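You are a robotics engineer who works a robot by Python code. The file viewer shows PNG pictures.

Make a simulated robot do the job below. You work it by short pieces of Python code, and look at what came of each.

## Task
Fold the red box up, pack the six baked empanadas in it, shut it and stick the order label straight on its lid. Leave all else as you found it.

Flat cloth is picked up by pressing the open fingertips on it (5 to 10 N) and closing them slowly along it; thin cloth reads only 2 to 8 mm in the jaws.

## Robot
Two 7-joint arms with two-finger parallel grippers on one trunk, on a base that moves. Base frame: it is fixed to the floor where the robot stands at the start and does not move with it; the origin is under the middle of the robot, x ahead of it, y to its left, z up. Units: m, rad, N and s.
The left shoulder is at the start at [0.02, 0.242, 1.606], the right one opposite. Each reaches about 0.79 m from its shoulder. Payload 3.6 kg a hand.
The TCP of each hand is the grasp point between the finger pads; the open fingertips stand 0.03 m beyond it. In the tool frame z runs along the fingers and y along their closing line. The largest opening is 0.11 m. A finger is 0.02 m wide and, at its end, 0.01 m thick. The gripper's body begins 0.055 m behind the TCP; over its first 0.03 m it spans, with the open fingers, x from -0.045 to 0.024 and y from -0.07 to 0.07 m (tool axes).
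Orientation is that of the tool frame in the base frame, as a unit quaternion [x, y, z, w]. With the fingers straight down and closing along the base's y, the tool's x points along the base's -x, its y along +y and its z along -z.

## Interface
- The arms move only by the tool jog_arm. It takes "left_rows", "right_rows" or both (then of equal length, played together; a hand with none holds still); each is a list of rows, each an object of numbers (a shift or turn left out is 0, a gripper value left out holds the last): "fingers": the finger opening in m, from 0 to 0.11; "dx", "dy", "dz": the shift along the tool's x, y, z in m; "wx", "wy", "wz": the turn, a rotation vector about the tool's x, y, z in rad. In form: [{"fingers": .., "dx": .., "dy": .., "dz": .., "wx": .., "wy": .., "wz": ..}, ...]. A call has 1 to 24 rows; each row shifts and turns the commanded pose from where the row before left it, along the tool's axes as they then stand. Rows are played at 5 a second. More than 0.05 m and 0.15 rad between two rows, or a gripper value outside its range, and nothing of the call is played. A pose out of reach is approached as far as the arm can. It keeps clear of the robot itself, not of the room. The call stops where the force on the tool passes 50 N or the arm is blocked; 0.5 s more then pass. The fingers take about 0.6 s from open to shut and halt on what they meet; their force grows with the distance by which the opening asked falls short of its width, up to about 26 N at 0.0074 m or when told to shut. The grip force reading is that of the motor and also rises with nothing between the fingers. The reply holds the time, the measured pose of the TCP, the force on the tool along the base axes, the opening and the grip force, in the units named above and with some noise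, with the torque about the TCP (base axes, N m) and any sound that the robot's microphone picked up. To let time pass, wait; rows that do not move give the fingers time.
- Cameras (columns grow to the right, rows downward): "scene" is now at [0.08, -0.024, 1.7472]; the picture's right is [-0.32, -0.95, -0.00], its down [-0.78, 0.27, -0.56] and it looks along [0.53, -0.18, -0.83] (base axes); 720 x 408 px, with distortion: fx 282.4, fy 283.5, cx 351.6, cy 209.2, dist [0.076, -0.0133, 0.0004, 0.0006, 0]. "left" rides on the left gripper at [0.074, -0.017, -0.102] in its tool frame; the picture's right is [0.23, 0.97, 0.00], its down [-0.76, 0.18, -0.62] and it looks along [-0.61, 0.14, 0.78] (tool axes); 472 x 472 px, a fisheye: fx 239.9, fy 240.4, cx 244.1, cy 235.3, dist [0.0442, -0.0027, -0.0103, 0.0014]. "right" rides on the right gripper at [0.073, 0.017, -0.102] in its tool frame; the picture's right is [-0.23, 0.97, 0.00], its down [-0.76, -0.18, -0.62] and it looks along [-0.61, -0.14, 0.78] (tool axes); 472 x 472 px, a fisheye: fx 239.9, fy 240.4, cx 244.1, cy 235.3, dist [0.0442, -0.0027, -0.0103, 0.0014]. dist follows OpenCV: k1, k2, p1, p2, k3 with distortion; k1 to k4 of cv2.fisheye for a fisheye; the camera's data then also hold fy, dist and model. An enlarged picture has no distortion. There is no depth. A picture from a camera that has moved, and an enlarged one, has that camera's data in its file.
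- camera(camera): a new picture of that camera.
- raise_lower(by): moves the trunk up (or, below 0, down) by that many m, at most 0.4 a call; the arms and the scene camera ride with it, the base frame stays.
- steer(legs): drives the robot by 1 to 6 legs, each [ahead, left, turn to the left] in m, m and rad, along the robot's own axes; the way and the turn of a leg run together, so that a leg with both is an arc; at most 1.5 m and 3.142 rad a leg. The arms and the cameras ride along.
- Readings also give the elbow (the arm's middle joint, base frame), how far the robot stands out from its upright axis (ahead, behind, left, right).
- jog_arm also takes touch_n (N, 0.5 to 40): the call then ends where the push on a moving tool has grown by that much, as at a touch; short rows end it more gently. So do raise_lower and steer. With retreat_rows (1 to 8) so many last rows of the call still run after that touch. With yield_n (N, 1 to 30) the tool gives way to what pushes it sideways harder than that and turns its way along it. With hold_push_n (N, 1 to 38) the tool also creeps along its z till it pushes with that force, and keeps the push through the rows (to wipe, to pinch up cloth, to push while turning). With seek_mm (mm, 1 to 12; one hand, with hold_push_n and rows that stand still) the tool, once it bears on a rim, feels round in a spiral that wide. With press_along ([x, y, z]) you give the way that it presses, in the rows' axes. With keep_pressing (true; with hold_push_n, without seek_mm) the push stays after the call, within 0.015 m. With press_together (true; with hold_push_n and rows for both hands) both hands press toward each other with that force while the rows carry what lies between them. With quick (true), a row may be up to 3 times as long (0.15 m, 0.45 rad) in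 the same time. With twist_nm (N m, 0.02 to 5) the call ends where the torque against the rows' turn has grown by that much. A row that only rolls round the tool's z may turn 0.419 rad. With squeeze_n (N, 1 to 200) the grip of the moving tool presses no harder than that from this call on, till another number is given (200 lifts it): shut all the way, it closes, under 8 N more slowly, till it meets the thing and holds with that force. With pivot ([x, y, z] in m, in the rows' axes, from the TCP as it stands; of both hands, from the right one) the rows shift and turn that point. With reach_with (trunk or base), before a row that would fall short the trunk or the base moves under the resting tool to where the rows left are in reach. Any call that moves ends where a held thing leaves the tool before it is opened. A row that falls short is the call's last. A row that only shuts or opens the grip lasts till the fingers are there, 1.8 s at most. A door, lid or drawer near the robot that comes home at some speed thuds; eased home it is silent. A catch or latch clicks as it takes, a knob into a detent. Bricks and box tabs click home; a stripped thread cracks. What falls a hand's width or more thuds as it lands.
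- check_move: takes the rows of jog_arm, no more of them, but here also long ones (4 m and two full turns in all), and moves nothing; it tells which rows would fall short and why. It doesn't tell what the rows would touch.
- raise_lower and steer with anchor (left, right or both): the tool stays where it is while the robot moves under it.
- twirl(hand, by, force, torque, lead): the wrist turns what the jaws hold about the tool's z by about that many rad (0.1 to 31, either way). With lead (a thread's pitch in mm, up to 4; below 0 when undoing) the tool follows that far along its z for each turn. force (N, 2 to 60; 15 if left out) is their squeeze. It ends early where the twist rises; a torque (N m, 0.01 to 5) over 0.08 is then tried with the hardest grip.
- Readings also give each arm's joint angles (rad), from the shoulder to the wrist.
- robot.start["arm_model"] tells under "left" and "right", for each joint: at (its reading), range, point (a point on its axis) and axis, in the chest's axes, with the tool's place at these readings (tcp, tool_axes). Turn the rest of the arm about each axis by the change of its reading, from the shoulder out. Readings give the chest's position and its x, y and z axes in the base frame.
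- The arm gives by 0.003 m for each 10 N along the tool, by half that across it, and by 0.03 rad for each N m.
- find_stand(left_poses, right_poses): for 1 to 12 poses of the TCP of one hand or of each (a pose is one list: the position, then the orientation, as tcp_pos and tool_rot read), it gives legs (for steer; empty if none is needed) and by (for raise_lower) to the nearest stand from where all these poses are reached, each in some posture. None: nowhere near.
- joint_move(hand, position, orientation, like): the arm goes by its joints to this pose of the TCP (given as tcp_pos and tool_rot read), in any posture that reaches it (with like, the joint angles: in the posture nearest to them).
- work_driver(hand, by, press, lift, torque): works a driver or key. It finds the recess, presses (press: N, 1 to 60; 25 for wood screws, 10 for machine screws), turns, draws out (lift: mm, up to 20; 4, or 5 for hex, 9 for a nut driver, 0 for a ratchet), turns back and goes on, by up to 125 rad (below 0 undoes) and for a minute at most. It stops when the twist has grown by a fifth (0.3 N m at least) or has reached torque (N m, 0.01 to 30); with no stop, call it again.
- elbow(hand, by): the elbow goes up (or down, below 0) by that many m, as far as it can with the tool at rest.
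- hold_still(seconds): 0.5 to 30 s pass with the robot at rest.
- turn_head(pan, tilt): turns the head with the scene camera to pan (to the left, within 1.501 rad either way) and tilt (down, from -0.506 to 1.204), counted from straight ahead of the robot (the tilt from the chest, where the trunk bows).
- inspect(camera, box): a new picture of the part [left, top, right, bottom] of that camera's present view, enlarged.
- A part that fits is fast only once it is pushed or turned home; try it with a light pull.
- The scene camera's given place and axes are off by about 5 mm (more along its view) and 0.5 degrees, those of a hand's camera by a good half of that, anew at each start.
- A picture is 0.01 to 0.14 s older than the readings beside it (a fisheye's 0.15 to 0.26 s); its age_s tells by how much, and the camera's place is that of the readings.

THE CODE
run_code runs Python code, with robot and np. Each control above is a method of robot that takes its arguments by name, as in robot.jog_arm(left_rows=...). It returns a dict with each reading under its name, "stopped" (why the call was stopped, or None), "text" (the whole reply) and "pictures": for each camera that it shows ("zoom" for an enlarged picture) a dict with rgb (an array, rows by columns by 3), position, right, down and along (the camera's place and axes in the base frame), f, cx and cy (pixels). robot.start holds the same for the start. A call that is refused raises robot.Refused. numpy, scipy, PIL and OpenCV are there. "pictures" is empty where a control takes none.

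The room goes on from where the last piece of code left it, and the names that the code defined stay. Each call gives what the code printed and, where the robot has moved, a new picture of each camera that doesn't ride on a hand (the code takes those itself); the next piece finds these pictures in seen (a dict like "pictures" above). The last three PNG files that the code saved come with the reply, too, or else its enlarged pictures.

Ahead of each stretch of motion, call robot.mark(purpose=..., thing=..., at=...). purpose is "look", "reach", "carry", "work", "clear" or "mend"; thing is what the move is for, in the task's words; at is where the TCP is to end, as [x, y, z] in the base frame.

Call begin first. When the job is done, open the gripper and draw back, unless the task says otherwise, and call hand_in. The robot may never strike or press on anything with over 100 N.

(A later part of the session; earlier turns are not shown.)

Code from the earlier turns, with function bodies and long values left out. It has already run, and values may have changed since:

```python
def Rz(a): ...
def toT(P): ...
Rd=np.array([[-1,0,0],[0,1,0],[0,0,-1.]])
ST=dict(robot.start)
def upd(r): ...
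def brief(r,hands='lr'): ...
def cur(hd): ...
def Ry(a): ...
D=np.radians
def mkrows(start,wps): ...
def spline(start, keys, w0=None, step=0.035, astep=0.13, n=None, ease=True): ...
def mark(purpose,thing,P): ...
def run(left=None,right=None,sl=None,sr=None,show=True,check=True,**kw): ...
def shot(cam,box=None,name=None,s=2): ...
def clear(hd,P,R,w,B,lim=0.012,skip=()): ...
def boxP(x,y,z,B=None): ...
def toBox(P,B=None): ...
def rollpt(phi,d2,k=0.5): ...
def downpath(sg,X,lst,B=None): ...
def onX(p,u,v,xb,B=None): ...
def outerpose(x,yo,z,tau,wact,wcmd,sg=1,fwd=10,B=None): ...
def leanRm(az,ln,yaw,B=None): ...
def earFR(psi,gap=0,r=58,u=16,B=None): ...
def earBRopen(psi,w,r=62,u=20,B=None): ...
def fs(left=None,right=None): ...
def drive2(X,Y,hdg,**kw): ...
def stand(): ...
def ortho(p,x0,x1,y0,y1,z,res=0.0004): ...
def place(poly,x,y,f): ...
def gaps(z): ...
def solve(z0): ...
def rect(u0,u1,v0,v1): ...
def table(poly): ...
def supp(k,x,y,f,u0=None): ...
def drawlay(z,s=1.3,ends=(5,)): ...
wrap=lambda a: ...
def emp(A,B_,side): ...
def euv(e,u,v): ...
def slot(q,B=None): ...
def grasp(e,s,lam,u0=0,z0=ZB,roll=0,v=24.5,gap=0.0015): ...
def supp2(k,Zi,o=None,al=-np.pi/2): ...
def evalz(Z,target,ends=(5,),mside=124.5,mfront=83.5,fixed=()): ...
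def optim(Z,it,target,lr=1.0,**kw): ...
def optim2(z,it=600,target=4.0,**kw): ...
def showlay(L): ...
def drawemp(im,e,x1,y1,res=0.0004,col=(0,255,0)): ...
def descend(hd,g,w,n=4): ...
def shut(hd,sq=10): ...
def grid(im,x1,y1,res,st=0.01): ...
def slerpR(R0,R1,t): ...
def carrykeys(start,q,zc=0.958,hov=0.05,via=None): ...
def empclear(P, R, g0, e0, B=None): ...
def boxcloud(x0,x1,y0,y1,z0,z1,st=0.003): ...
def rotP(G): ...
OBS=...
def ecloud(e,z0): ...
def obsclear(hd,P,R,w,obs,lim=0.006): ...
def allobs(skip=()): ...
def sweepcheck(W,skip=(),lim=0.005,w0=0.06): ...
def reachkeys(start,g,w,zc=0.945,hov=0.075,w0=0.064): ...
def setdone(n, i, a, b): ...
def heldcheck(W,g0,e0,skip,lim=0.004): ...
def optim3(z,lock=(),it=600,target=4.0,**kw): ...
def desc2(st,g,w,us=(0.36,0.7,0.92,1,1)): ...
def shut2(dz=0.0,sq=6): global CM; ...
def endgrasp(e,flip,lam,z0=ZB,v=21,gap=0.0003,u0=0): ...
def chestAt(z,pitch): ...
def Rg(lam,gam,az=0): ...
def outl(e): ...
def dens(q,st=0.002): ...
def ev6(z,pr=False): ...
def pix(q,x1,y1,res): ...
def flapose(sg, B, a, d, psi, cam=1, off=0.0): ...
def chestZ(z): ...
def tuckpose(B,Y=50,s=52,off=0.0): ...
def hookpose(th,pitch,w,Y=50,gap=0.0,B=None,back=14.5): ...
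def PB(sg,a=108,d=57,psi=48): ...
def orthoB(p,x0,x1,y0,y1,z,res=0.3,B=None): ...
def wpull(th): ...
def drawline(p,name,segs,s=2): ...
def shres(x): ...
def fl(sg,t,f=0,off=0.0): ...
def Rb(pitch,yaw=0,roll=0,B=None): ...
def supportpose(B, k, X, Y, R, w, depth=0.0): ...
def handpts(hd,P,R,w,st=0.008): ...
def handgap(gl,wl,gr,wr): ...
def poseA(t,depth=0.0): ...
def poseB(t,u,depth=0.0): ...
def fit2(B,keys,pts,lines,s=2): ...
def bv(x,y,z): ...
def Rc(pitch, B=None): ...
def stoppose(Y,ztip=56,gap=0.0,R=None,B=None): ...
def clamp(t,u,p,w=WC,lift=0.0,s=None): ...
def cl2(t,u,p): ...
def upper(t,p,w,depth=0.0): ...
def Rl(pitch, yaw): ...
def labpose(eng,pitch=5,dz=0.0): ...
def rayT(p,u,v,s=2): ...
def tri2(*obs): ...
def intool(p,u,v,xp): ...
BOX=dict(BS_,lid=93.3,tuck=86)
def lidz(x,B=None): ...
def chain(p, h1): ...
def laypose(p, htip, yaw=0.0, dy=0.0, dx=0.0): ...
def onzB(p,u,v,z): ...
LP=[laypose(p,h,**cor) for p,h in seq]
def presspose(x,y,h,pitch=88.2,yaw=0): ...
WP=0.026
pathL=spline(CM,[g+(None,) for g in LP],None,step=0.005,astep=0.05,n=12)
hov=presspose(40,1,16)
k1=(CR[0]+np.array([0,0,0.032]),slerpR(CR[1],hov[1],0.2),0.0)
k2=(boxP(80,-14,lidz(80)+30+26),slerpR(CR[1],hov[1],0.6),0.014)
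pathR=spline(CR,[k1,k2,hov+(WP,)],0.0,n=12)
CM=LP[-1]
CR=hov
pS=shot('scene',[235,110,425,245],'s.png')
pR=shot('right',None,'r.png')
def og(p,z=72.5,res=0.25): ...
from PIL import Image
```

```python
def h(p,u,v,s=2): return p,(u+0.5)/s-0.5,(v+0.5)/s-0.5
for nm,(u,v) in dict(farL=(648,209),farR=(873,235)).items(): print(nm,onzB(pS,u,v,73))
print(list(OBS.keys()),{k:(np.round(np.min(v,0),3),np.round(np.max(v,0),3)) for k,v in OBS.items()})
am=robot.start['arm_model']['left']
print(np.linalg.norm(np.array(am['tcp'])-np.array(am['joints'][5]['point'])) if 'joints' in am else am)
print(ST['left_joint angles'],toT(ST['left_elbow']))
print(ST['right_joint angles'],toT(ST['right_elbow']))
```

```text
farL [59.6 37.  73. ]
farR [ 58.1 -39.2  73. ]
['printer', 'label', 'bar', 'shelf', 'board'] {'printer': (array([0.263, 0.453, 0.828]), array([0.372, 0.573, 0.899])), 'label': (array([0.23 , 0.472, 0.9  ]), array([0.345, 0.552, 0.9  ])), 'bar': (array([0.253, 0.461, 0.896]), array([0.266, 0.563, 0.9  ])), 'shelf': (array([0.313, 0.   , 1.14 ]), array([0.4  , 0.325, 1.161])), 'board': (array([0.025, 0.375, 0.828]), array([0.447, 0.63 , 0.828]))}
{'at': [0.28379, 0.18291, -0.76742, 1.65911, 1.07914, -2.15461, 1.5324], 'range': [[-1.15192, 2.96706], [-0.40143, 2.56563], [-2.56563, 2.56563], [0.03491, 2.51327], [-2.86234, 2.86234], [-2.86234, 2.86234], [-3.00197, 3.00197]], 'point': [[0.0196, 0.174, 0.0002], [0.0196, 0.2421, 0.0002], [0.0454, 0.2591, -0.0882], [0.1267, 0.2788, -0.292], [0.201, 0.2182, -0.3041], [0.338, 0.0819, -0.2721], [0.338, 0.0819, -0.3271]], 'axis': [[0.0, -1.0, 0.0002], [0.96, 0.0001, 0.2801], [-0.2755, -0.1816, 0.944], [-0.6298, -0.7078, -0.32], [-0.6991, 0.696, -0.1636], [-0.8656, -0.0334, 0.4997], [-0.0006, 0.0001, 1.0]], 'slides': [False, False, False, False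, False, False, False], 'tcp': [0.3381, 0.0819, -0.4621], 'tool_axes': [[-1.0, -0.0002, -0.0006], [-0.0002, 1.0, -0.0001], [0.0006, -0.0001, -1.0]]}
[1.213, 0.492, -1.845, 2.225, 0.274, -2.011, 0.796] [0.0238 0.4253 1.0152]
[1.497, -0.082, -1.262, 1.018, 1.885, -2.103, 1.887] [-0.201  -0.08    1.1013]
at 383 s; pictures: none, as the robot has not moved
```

```python
yb=np.degrees(BOX['yaw'])-1.0
def lexit(yawd,pitch,W):
    R=Rl(pitch,yb+yawd);return W+0.19*R[:,2],R
z0=CM[1][:,2];W0=CM[0]-0.19*z0
g1=(CM[0]+np.array([0,0,0.001]),CM[1],0.005)
g2=(CM[0]+np.array([0,0,0.002])-0.026*z0,CM[1],0.007)
W1=W0-0.026*z0
print('W0',W0,W1)
for dW,yawd,pit in [((0.0,0.03,0.02),55,10),((0.02,0.04,0.02),50,10),((0.03,0.03,0.03),60,12),((0.04,0.05,0.01),45,5)]:
    W2=W1+np.array(dW)
    km=lexit(yawd*0.3,pit*0.5+8,W1+np.array(dW)*0.35+np.array([0,0,0.012]))+(0.02,)
    ke=lexit(yawd,pit,W2)+(0.05,)
    pth=[g1,g1]+spline(g1[:2],[g2],0.005,n=3,ease=False)+spline(g2[:2],[km,ke],0.007)
    print(dW,yawd,pit,len(pth),toBox(ke[0]),robot.check_move(left_rows=mkrows(CM,pth))['text'][:200])
    print('  box',[clear('left',a[0],a[1],a[2],BOX,0.012)[:1] for a in pth])
    print('  obs',[obsclear('left',a[0],a[1],a[2],OBS,0.03)[:1] for a in pth][-3:],'gap',handgap(ke[:2],0.05,presspose(-37,1,0),WP),[handgap(a[:2],a[2],presspose(40,1,0),WP) for a in pth][::3])
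```

```text
W0 [-0.1595  0.2089  0.9657] [-0.179   0.2245  0.9729]
(0.0, 0.03, 0.02) 55 10 14 [-181.6  178.2  138.3] every row is in reach
  box [[(1.7, 'tipm', 'lid')], [(1.7, 'tipm', 'lid')], [(4.4, 'tipm', 'lid')], [(6.2, 'finm', 'front')], [(6.2, 'finm', 'front')], [], [], [], [], [], [], [], [], []]
  obs [[], [], []] gap [] [[(38.2, 'body', 'R')], [(53.5, 'body', 'R')], [(47.1, 'finp', 'R')], [], []]
(0.02, 0.04, 0.02) 50 10 13 [-159.2  188.2  138.3] every row is in reach
  box [[(1.7, 'tipm', 'lid')], [(1.7, 'tipm', 'lid')], [(4.4, 'tipm', 'lid')], [(6.2, 'finm', 'front')], [(6.2, 'finm', 'front')], [], [], [], [], [], [], [], []]
  obs [[], [], []] gap [] [[(38.2, 'body', 'R')], [(53.5, 'body', 'R')], [(43.8, 'finp', 'R')], [], []]
(0.03, 0.03, 0.03) 60 12 15 [-172.2  204.5  141.7] every row is in reach
  box [[(1.7, 'tipm', 'lid')], [(1.7, 'tipm', 'lid')], [(4.4, 'tipm', 'lid')], [(6.2, 'finm', 'front')], [(6.2, 'finm', 'front')], [], [], [], [], [], [], [], [], [], []]
  obs [[], [], []] gap [] [[(38.2, 'body', 'R')], [(53.5, 'body', 'R')], [(47.9, 'finp', 'R')], [], []]
(0.04, 0.05, 0.01) 45 5 13 [-136.1  198.6  144.7] every row is in reach
  box [[(1.7, 'tipm', 'lid')], [(1.7, 'tipm', 'lid')], [(4.4, 'tipm', 'lid')], [(6.2, 'finm', 'front')], [(6.2, 'finm', 'front')], [], [], [], [], [], [], [], []]
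  obs [[], [], []] gap [] [[(38.2, 'body', 'R')], [(53.5, 'body', 'R')], [(40.2, 'finp', 'R')], [], []]
at 383 s; pictures: scene
```

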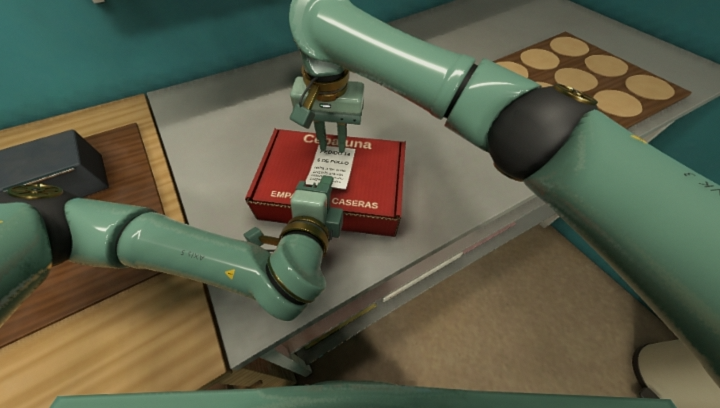

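```python
mark('work','order label',presspose(40,1,0)[0])
f0=np.array(ST['right_ft_force'])
pth=[presspose(40,1,hh)+(None,) for hh in (11.5,7,3.5,1.5,0,-1.2,-2.4,-3.6,-4.8,-6,-7.2)]
r=run(right=pth,sr=CR,touch_n=5)
print(r['text'])
print(toBox(cur('right')[0]),lidz(40))
```

```text
t=385.0 stopped=stopped in row 7 (right hand): the force on the tool changed by as much as was asked; the commanded pose now lies on the row's line, as far along as the tool got
left P=[-0.0176  0.0934  0.912 ] z=[ 0.75  -0.601 -0.277] y=[ 0.217 -0.171  0.961] F=[-0.5 -0.2 -0.5] T=[ 0.03 -0.01  0.01] w=0.0003 g=25.6
right P=[0.0663 0.0334 0.9258] z=[ 0.021 -0.016 -1.   ] y=[0.608 0.794 0.   ] F=[-1.7  0.2  1.7] T=[-0.01  0.11 -0.02] w=0.0256 g=0.1
right joints allow a turn about the tool's z of: [1.222, -4.887]
stops so far: 1
stopped in row 7 (right hand): the force on the tool changed by as much as was asked; the commanded pose now lies on the row's line, as far along as the tool got
t: 385.0
left_tcp_pos: [0.5787, -0.2585, 0.912]
left_tool_rot: [0.746, 0.287, 0.215, 0.562]
left_ft_force: [-0.5, -0.1, -0.5]
left_ft_torque: [0.03, -0.02, 0.01]
left_width: 0.0003
left_gripper_force: 25.6
left_joint angles: [1.213, 0.49, -1.845, 2.22, 0.272, -2.012, 0.796]
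left_elbow: [0.6711, 0.0599, 1.0133]
right_tcp_pos: [0.6518, -0.3313, 0.9258]
right_tool_rot: [0.397, 0.918, -0.005, 0.012]
right_ft_force: [-1.6, 0.5, 1.7]
right_ft_torque: [0.01, 0.11, -0.02]
right_width: 0.0256
right_gripper_force: 0.1
right_joint angles: [1.471, -0.086, -1.269, 1.005, 1.847, -2.072, 1.861]
right_elbow: [0.3694, -0.3974, 1.0944]
right joints allow a turn about the tool's z of: [1.222, -4.887]
trunk travel left (down, up): [-0.281, 0.482]
robot x, y, heading: [0.196, -0.0115, -0.682]
stands out: [0.606, 0.303, 0.43, 0.299]
chest position: [0.239, -0.0532, 1.1684]
chest axes: [[0.7666, -0.6204, -0.1656], [0.6291, 0.7773, -0.0001], [0.1287, -0.1041, 0.9862]]
head pan, tilt: [0.0, 1.0]
stops so far: 1
stopped in row 7 (right hand): the force on the tool changed by as much as was asked; the commanded pose now lies on the row's line, as far along as the tool got
[ 37.7   2.  104.1] 72.54552616769837
at 385 s; pictures: scene
```

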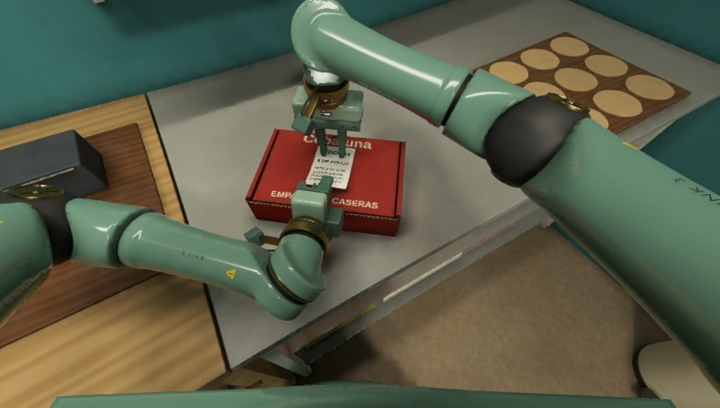

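```python
r=upd(robot.jog_arm(right_rows=[{'dx':0.0}]*4,hold_push_n=8,keep_pressing=True));brief(r)
print(toBox(cur('right')[0]))
pS=shot('scene',[235,110,425,245],'s.png')
```

```text
t=386.0 stopped=None
left P=[-0.0176  0.0933  0.9121] z=[ 0.75  -0.601 -0.277] y=[ 0.217 -0.171  0.961] F=[ 1.7 -0.3  0. ] T=[ 0.05 -0.    0.04] w=0.0003 g=25.6
right P=[0.0663 0.0334 0.9258] z=[ 0.021 -0.016 -1.   ] y=[0.608 0.794 0.   ] F=[-1.2  0.   8.1] T=[-0.04  0.12 -0.01] w=0.0257 g=0.1
right joints allow a turn about the tool's z of: [1.222, -4.887]
stops so far: 1
[ 37.7   2.  104.1]
at 386 s; pictures: scene, s.png
```

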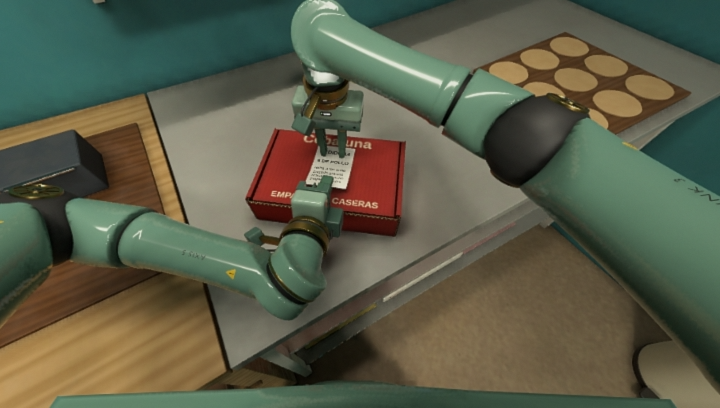

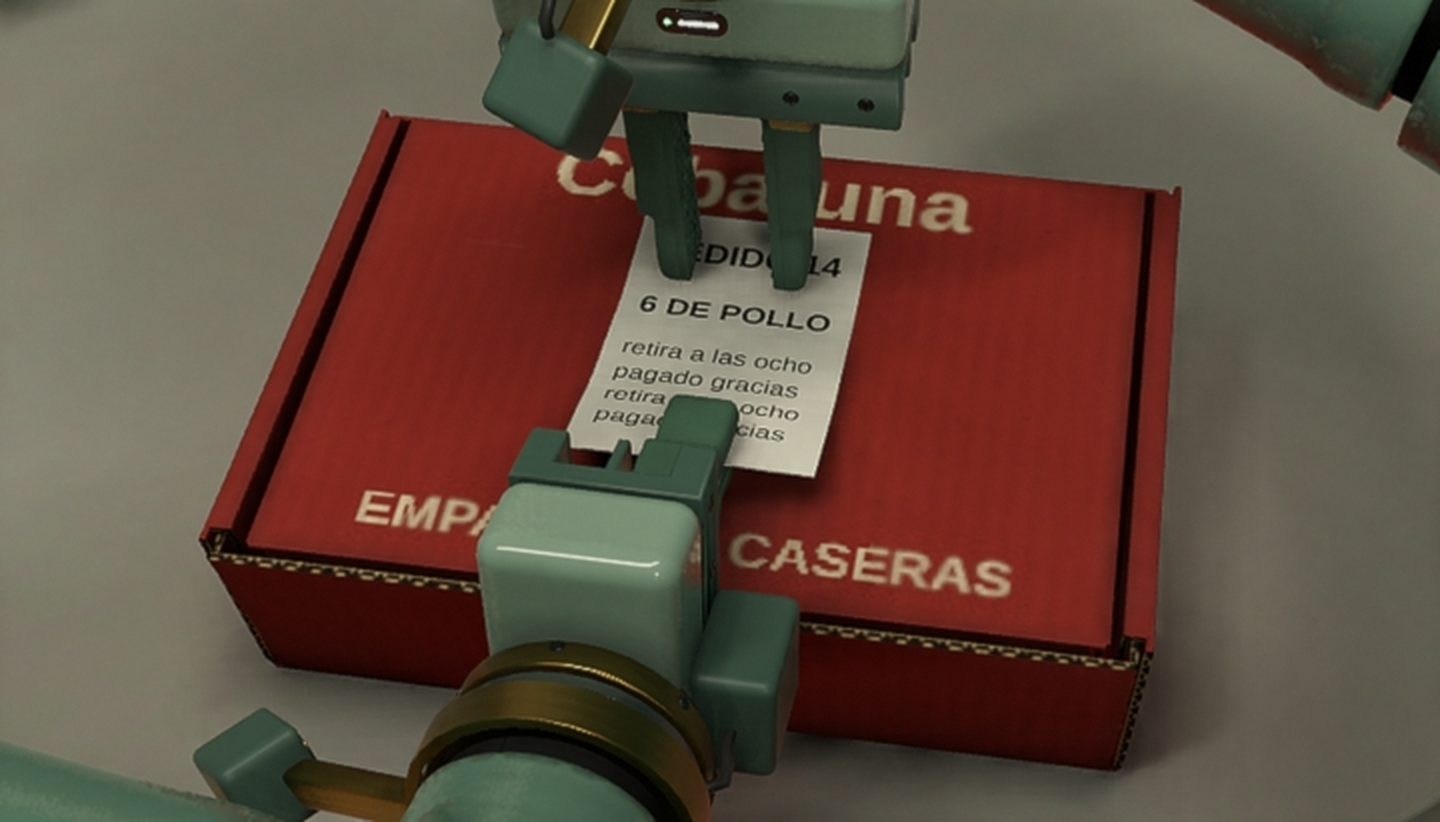

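```python
z0=CM[1][:,2]
g1=(CM[0]+np.array([0,0,0.002]),CM[1],0.005)
g2=(CM[0]+np.array([0,0,0.002])-0.028*z0,CM[1],0.007)
mark('clear','order label',g2[0])
pth=[(CM[0]+np.array([0,0,0.001]),CM[1],0.005),g1,g1]+spline(g1[:2],[g2],0.005,n=4,ease=True)
r=run(left=pth,sl=CM)
CM=g2[:2]
pS=shot('scene',[235,110,425,245],'s.png')
pL=shot('left',None,'l.png')
pR=shot('right',None,'r.png')
```

```text
t=388.0 stopped=None
left P=[-0.0378  0.1107  0.9221] z=[ 0.748 -0.603 -0.277] y=[ 0.217 -0.172  0.961] F=[ 0.2  0.4 -0.1] T=[-0.03 -0.04 -0.02] w=0.0065 g=0.1
right P=[0.0662 0.0331 0.9258] z=[ 0.025 -0.015 -1.   ] y=[0.614 0.789 0.004] F=[0.2 1.4 8.2] T=[-0.01  0.05  0.02] w=0.0254 g=0.1
left joints allow a turn about the tool's z of: [4.887, -3.84]
stops so far: 1
at 388 s; pictures: scene, s.png, l.png, r.png
```

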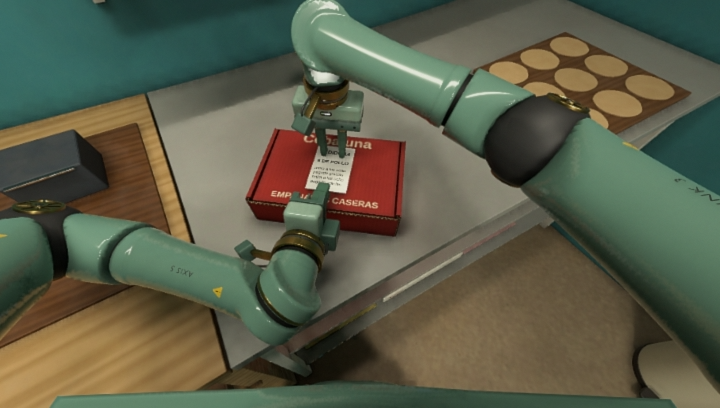

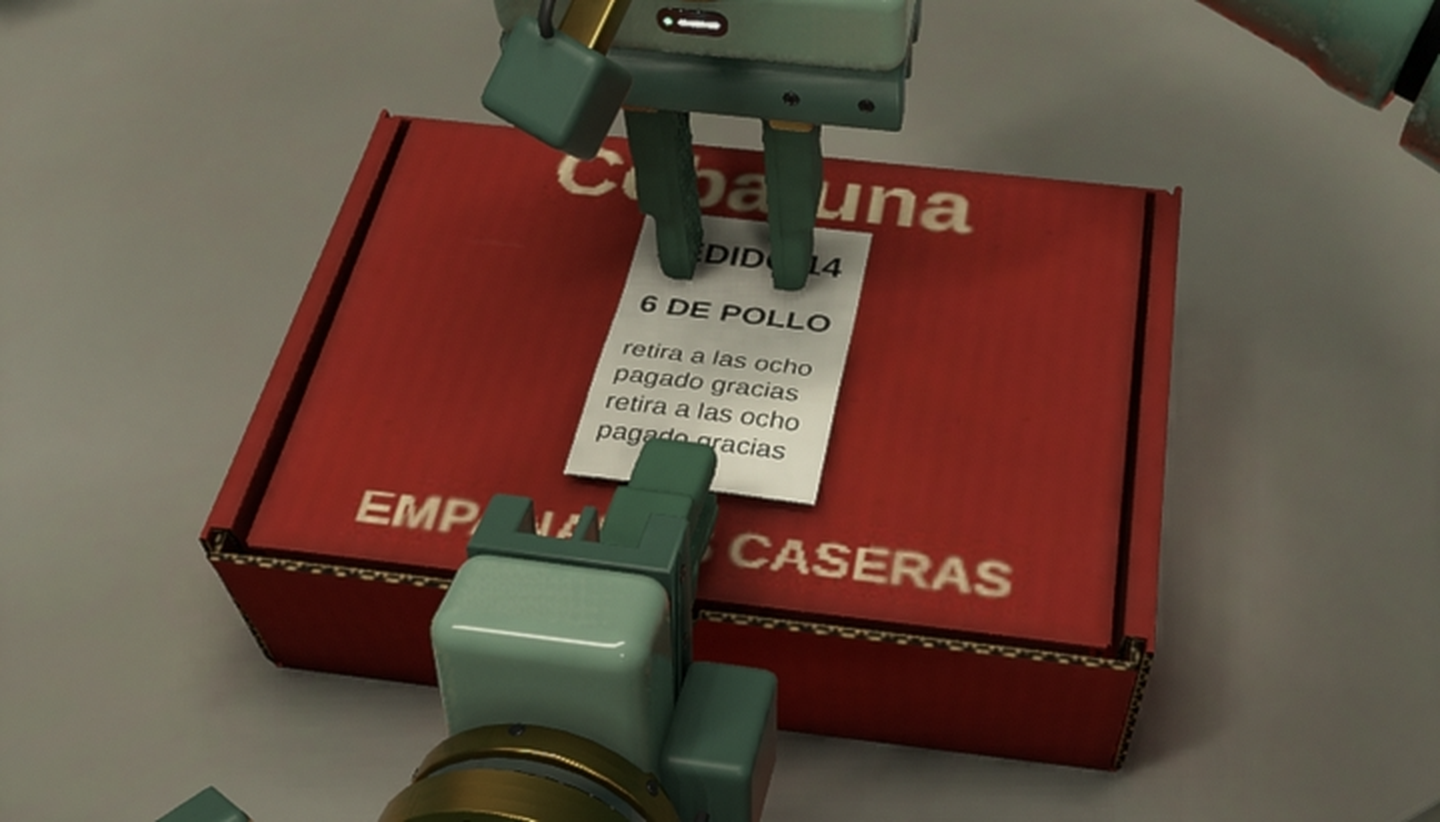

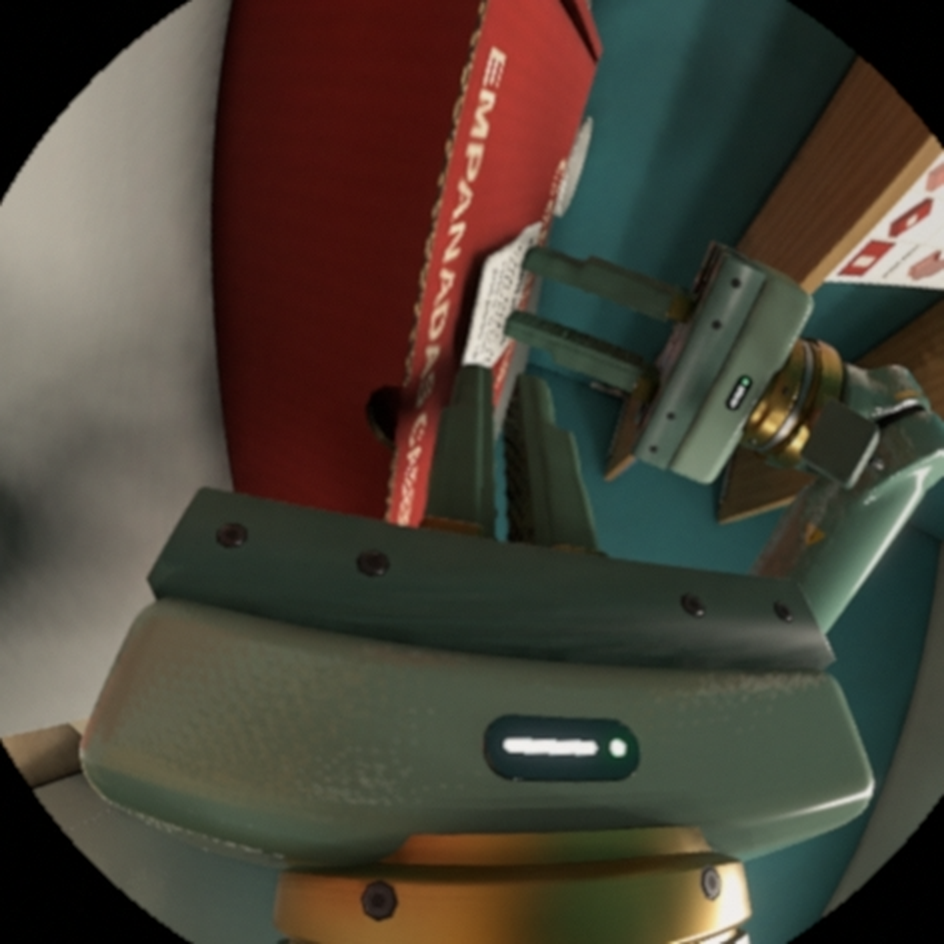

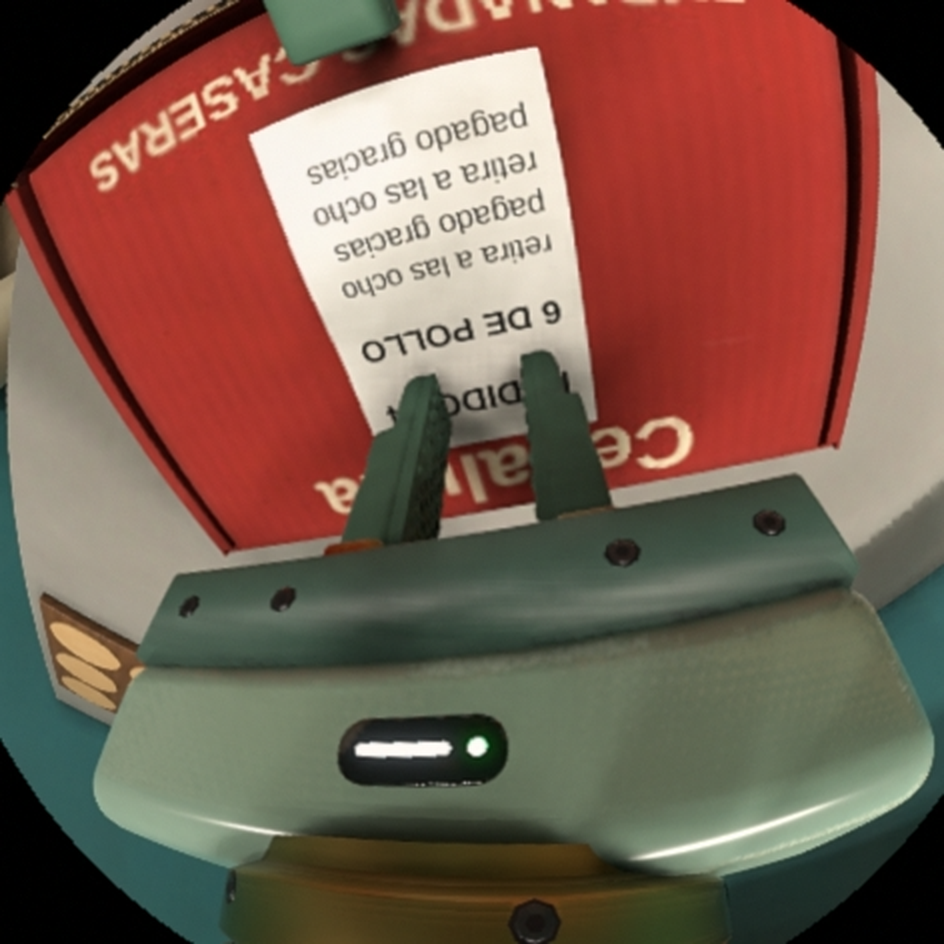

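```python
W1=CM[0]-0.19*CM[1][:,2];dW=np.array([0.02,0.04,0.02])
km=lexit(15,13,W1+dW*0.35+np.array([0,0,0.012]))+(0.02,)
ke=lexit(50,10,W1+dW)+(0.06,)
pL_=spline(CM,[km,ke],0.007)
rowsL=mkrows(CM,pL_)
print(len(rowsL),[clear('left',a[0],a[1],a[2],BOX,0.012)[:1] for a in pL_],[handgap(a[:2],a[2],presspose(3,1,0),WP) for a in pL_])
hop=[{'dz':-0.005},{'dz':-0.004,'dx':0.003},{'dx':0.008},{'dx':0.010},{'dx':0.009},{'dx':0.005,'dz':0.002},{'dx':0.001,'dz':0.002}]
rowsR=[{'dx':0.0}]*(len(rowsL)-len(hop))+hop
c=robot.check_move(left_rows=rowsL,right_rows=rowsR);print(c['text'])
assert 'every row is in reach' in c['text']
mark('work','order label',presspose(2,1,0)[0])
r=upd(robot.jog_arm(left_rows=rowsL,right_rows=rowsR));brief(r);CM=ke[:2]
print(toBox(cur('right')[0]),lidz(2))
assert not r['stopped']
r=upd(robot.jog_arm(right_rows=[{'dx':0.0}]*6,hold_push_n=8));brief(r,'r')
print(toBox(cur('right')[0]))
pS=shot('scene',[235,110,425,245],'s.png')
pR=shot('right',None,'r.png')
```

```text
8 [[], [], [], [], [], [], [], []] [[(26.5, 'body', 'R')], [(25.9, 'body', 'R')], [(31.2, 'body', 'R')], [(41.4, 'body', 'R')], [(49.9, 'pack', 'R')], [], [], []]
every row is in reach
t=389.9 stopped=None
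left P=[0.0235 0.301  0.9619] z=[ 0.967  0.187 -0.173] y=[0.17  0.032 0.985] F=[ 0.7 -0.1 -0.6] T=[-0.02 -0.01  0.03] w=0.0605 g=0.0
right P=[0.0362 0.0543 0.9251] z=[ 0.025 -0.015 -1.   ] y=[0.614 0.789 0.004] F=[ 0.2  0.4 -0.3] T=[ 0.02 -0.02  0.01] w=0.0254 g=0.0
left joints allow a turn about the tool's z of: [3.84, -3.142]
right joints allow a turn about the tool's z of: [1.047, -5.236]
stops so far: 1
[  1.1   0.1 103.4] 71.3480022509848
t=391.3 stopped=None
right P=[0.0383 0.0555 0.9242] z=[ 0.021 -0.016 -1.   ] y=[0.614 0.789 0.   ] F=[-1.9 -0.4  8.2] T=[-0.03  0.11  0.01] w=0.0258 g=0.3
right joints allow a turn about the tool's z of: [1.047, -5.061]
stops so far: 1
[  2.    2.4 102.5]
at 391 s; pictures: scene, s.png, r.png
```

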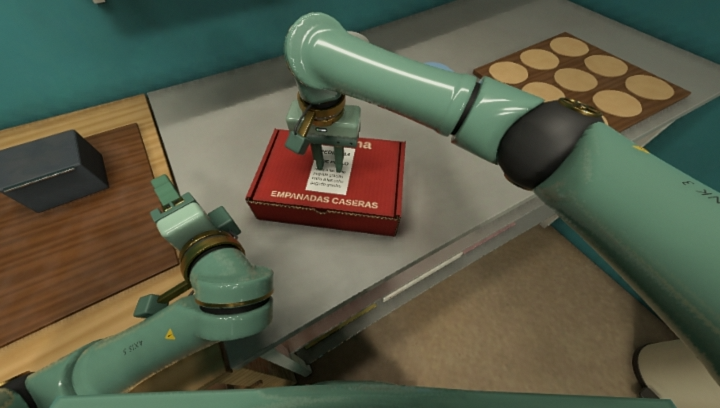

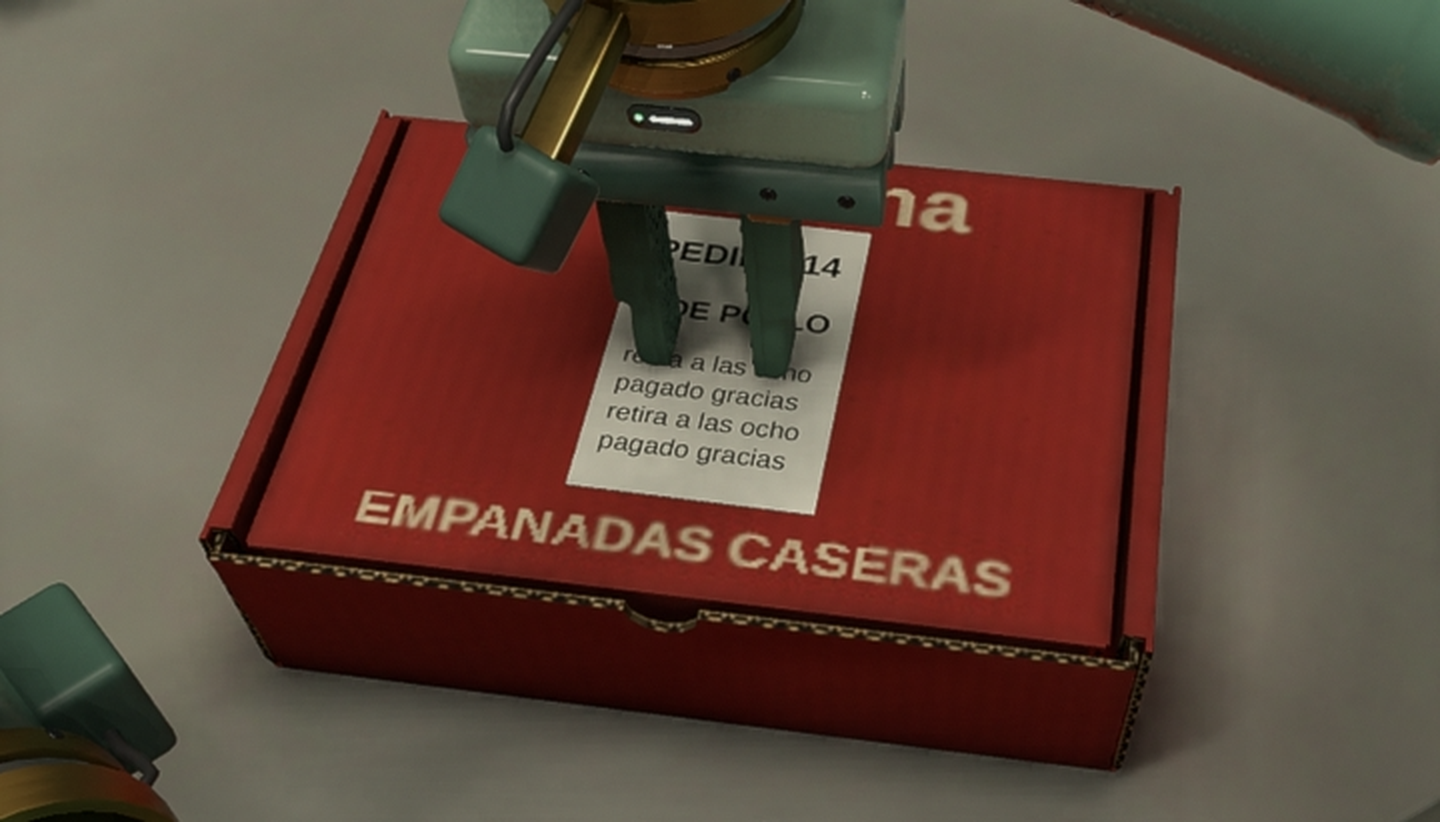

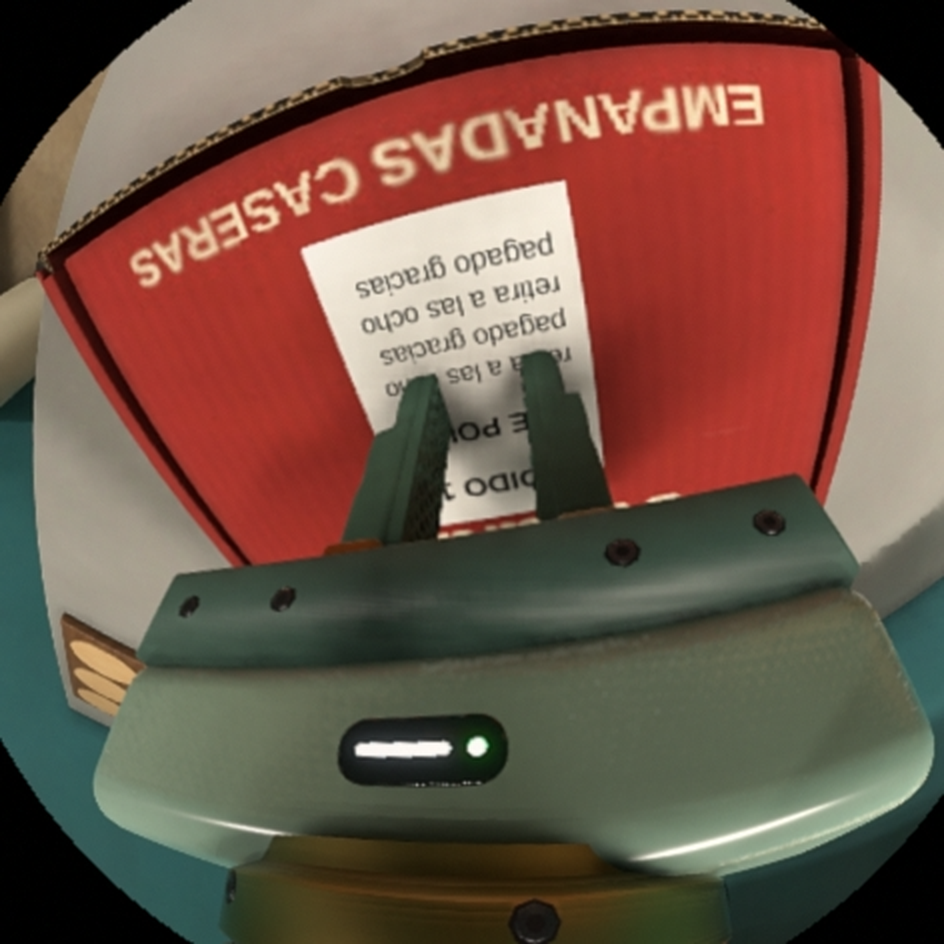

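```python
hop=[{'dz':-0.005},{'dz':-0.005,'dx':0.002},{'dx':0.009},{'dx':0.012},{'dx':0.010},{'dx':0.005,'dz':0.002},{'dx':0.001,'dz':0.002}]
c=robot.check_move(right_rows=hop);assert 'every row is in reach' in c['text']
mark('work','order label',presspose(-37,1,0)[0])
r=upd(robot.jog_arm(right_rows=hop));brief(r,'r')
print(toBox(cur('right')[0]),lidz(-37))
assert not r['stopped']
r=upd(robot.jog_arm(right_rows=[{'dx':0.0}]*6,hold_push_n=8));brief(r,'r')
print(toBox(cur('right')[0]))
pS=shot('scene',[235,110,425,245],'s.png')
pR=shot('right',None,'r.png')
pL=shot('left',None,'l.png')
```

```text
t=393.1 stopped=None
right P=[0.0093 0.0782 0.9241] z=[ 0.023 -0.016 -1.   ] y=[0.613 0.79  0.001] F=[ 0.  -0.2 -0.8] T=[-0.02 -0.01  0.01] w=0.0257 g=0.1
right joints allow a turn about the tool's z of: [0.873, -5.411]
stops so far: 1
[-34.9   2.6 102.4] 70.1189645469893
t=394.5 stopped=None
right P=[0.0079 0.0798 0.9236] z=[ 0.022 -0.018 -1.   ] y=[ 0.613  0.79  -0.001] F=[ 0.4 -1.8  9. ] T=[-0.1   0.07  0.02] w=0.0257 g=0.1
right joints allow a turn about the tool's z of: [0.873, -5.411]
stops so far: 1
[-36.9   3.  101.9]
at 395 s; pictures: scene, s.png, r.png, l.png
```

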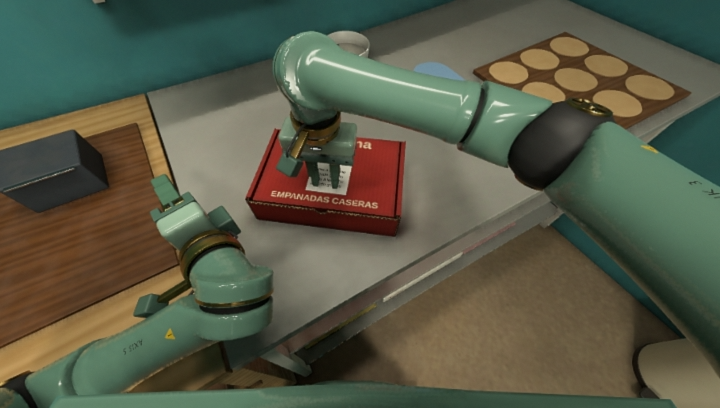

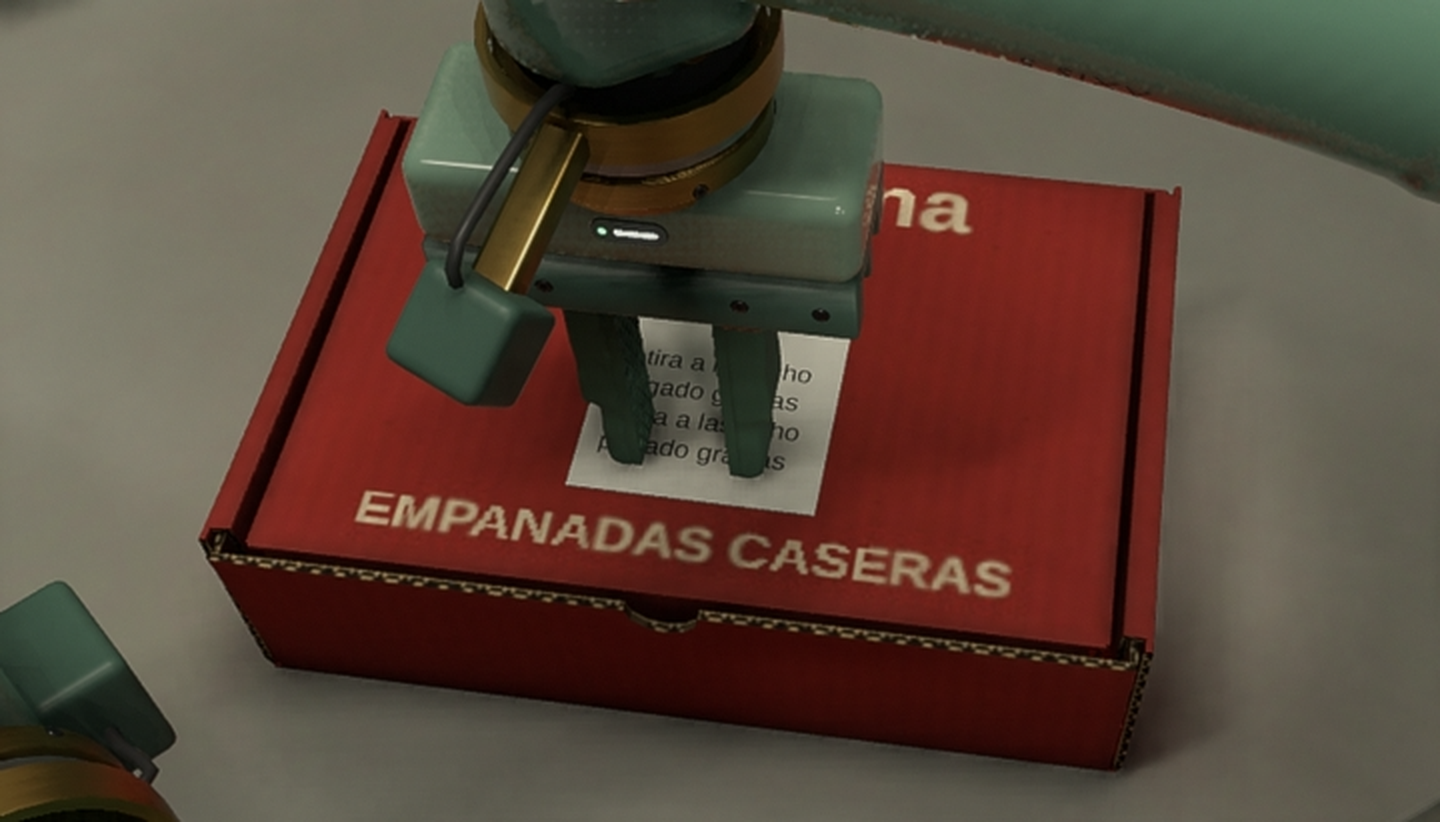

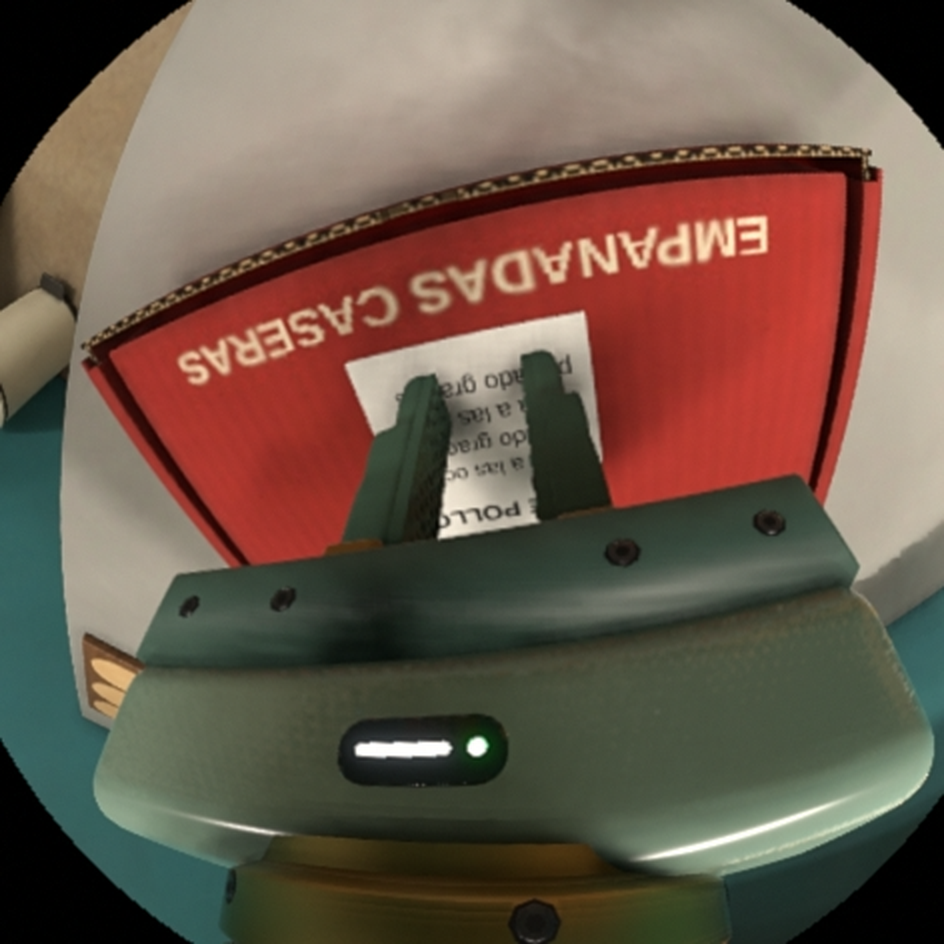

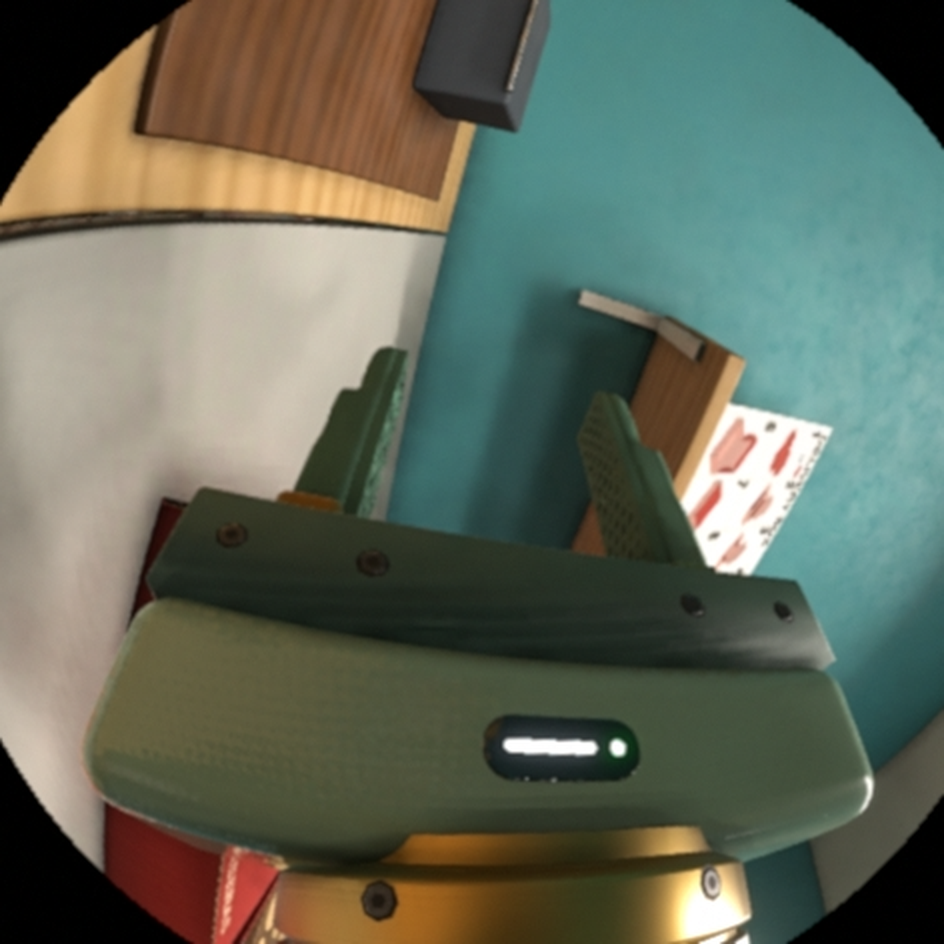

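```python
S=cur('right');S=(S[0]-np.array([0,0,0.004]),S[1])
Re=Rb(75,15)
k1=(S[0]+np.array([0,0,0.04]),S[1],0.035)
ke=(boxP(-20,-220,210),Re,0.07)
km=(boxP(-32,-70,185),slerpR(S[1],Re,0.35),0.05)
pth=spline(S,[k1,km,ke],WP)
c=robot.check_move(right_rows=mkrows(S,pth));print(len(pth),c['text'])
print([clear('right',a[0],a[1],a[2],BOX,0.02)[:1] for a in pth])
assert 'every row is in reach' in c['text']
mark('clear','order label',ke[0])
r=run(right=pth,sr=S);CR=ke[:2]
pS=shot('scene',[235,110,425,245],'s.png')
Image.fromarray(og(pS,71.5)).save('o1.png')
pR=shot('right',None,'r.png')
```

```text
9 every row is in reach
[[], [], [], [], [], [], [], [], []]
t=397.0 stopped=None
left P=[0.0235 0.299  0.9627] z=[ 0.967  0.19  -0.171] y=[0.168 0.034 0.985] F=[-1.5 -0.1  0.3] T=[ 0.01 -0.02  0.  ] w=0.0605 g=0.0
right P=[-0.1162 -0.1077  1.0318] z=[ 0.242 -0.096 -0.965] y=[0.386 0.922 0.005] F=[-1.   0.2  0.3] T=[ 0.05 -0.   -0.01] w=0.0697 g=0.1
right joints allow a turn about the tool's z of: [1.222, -5.236]
stops so far: 1
at 397 s; pictures: scene, s.png, o1.png, r.png
```

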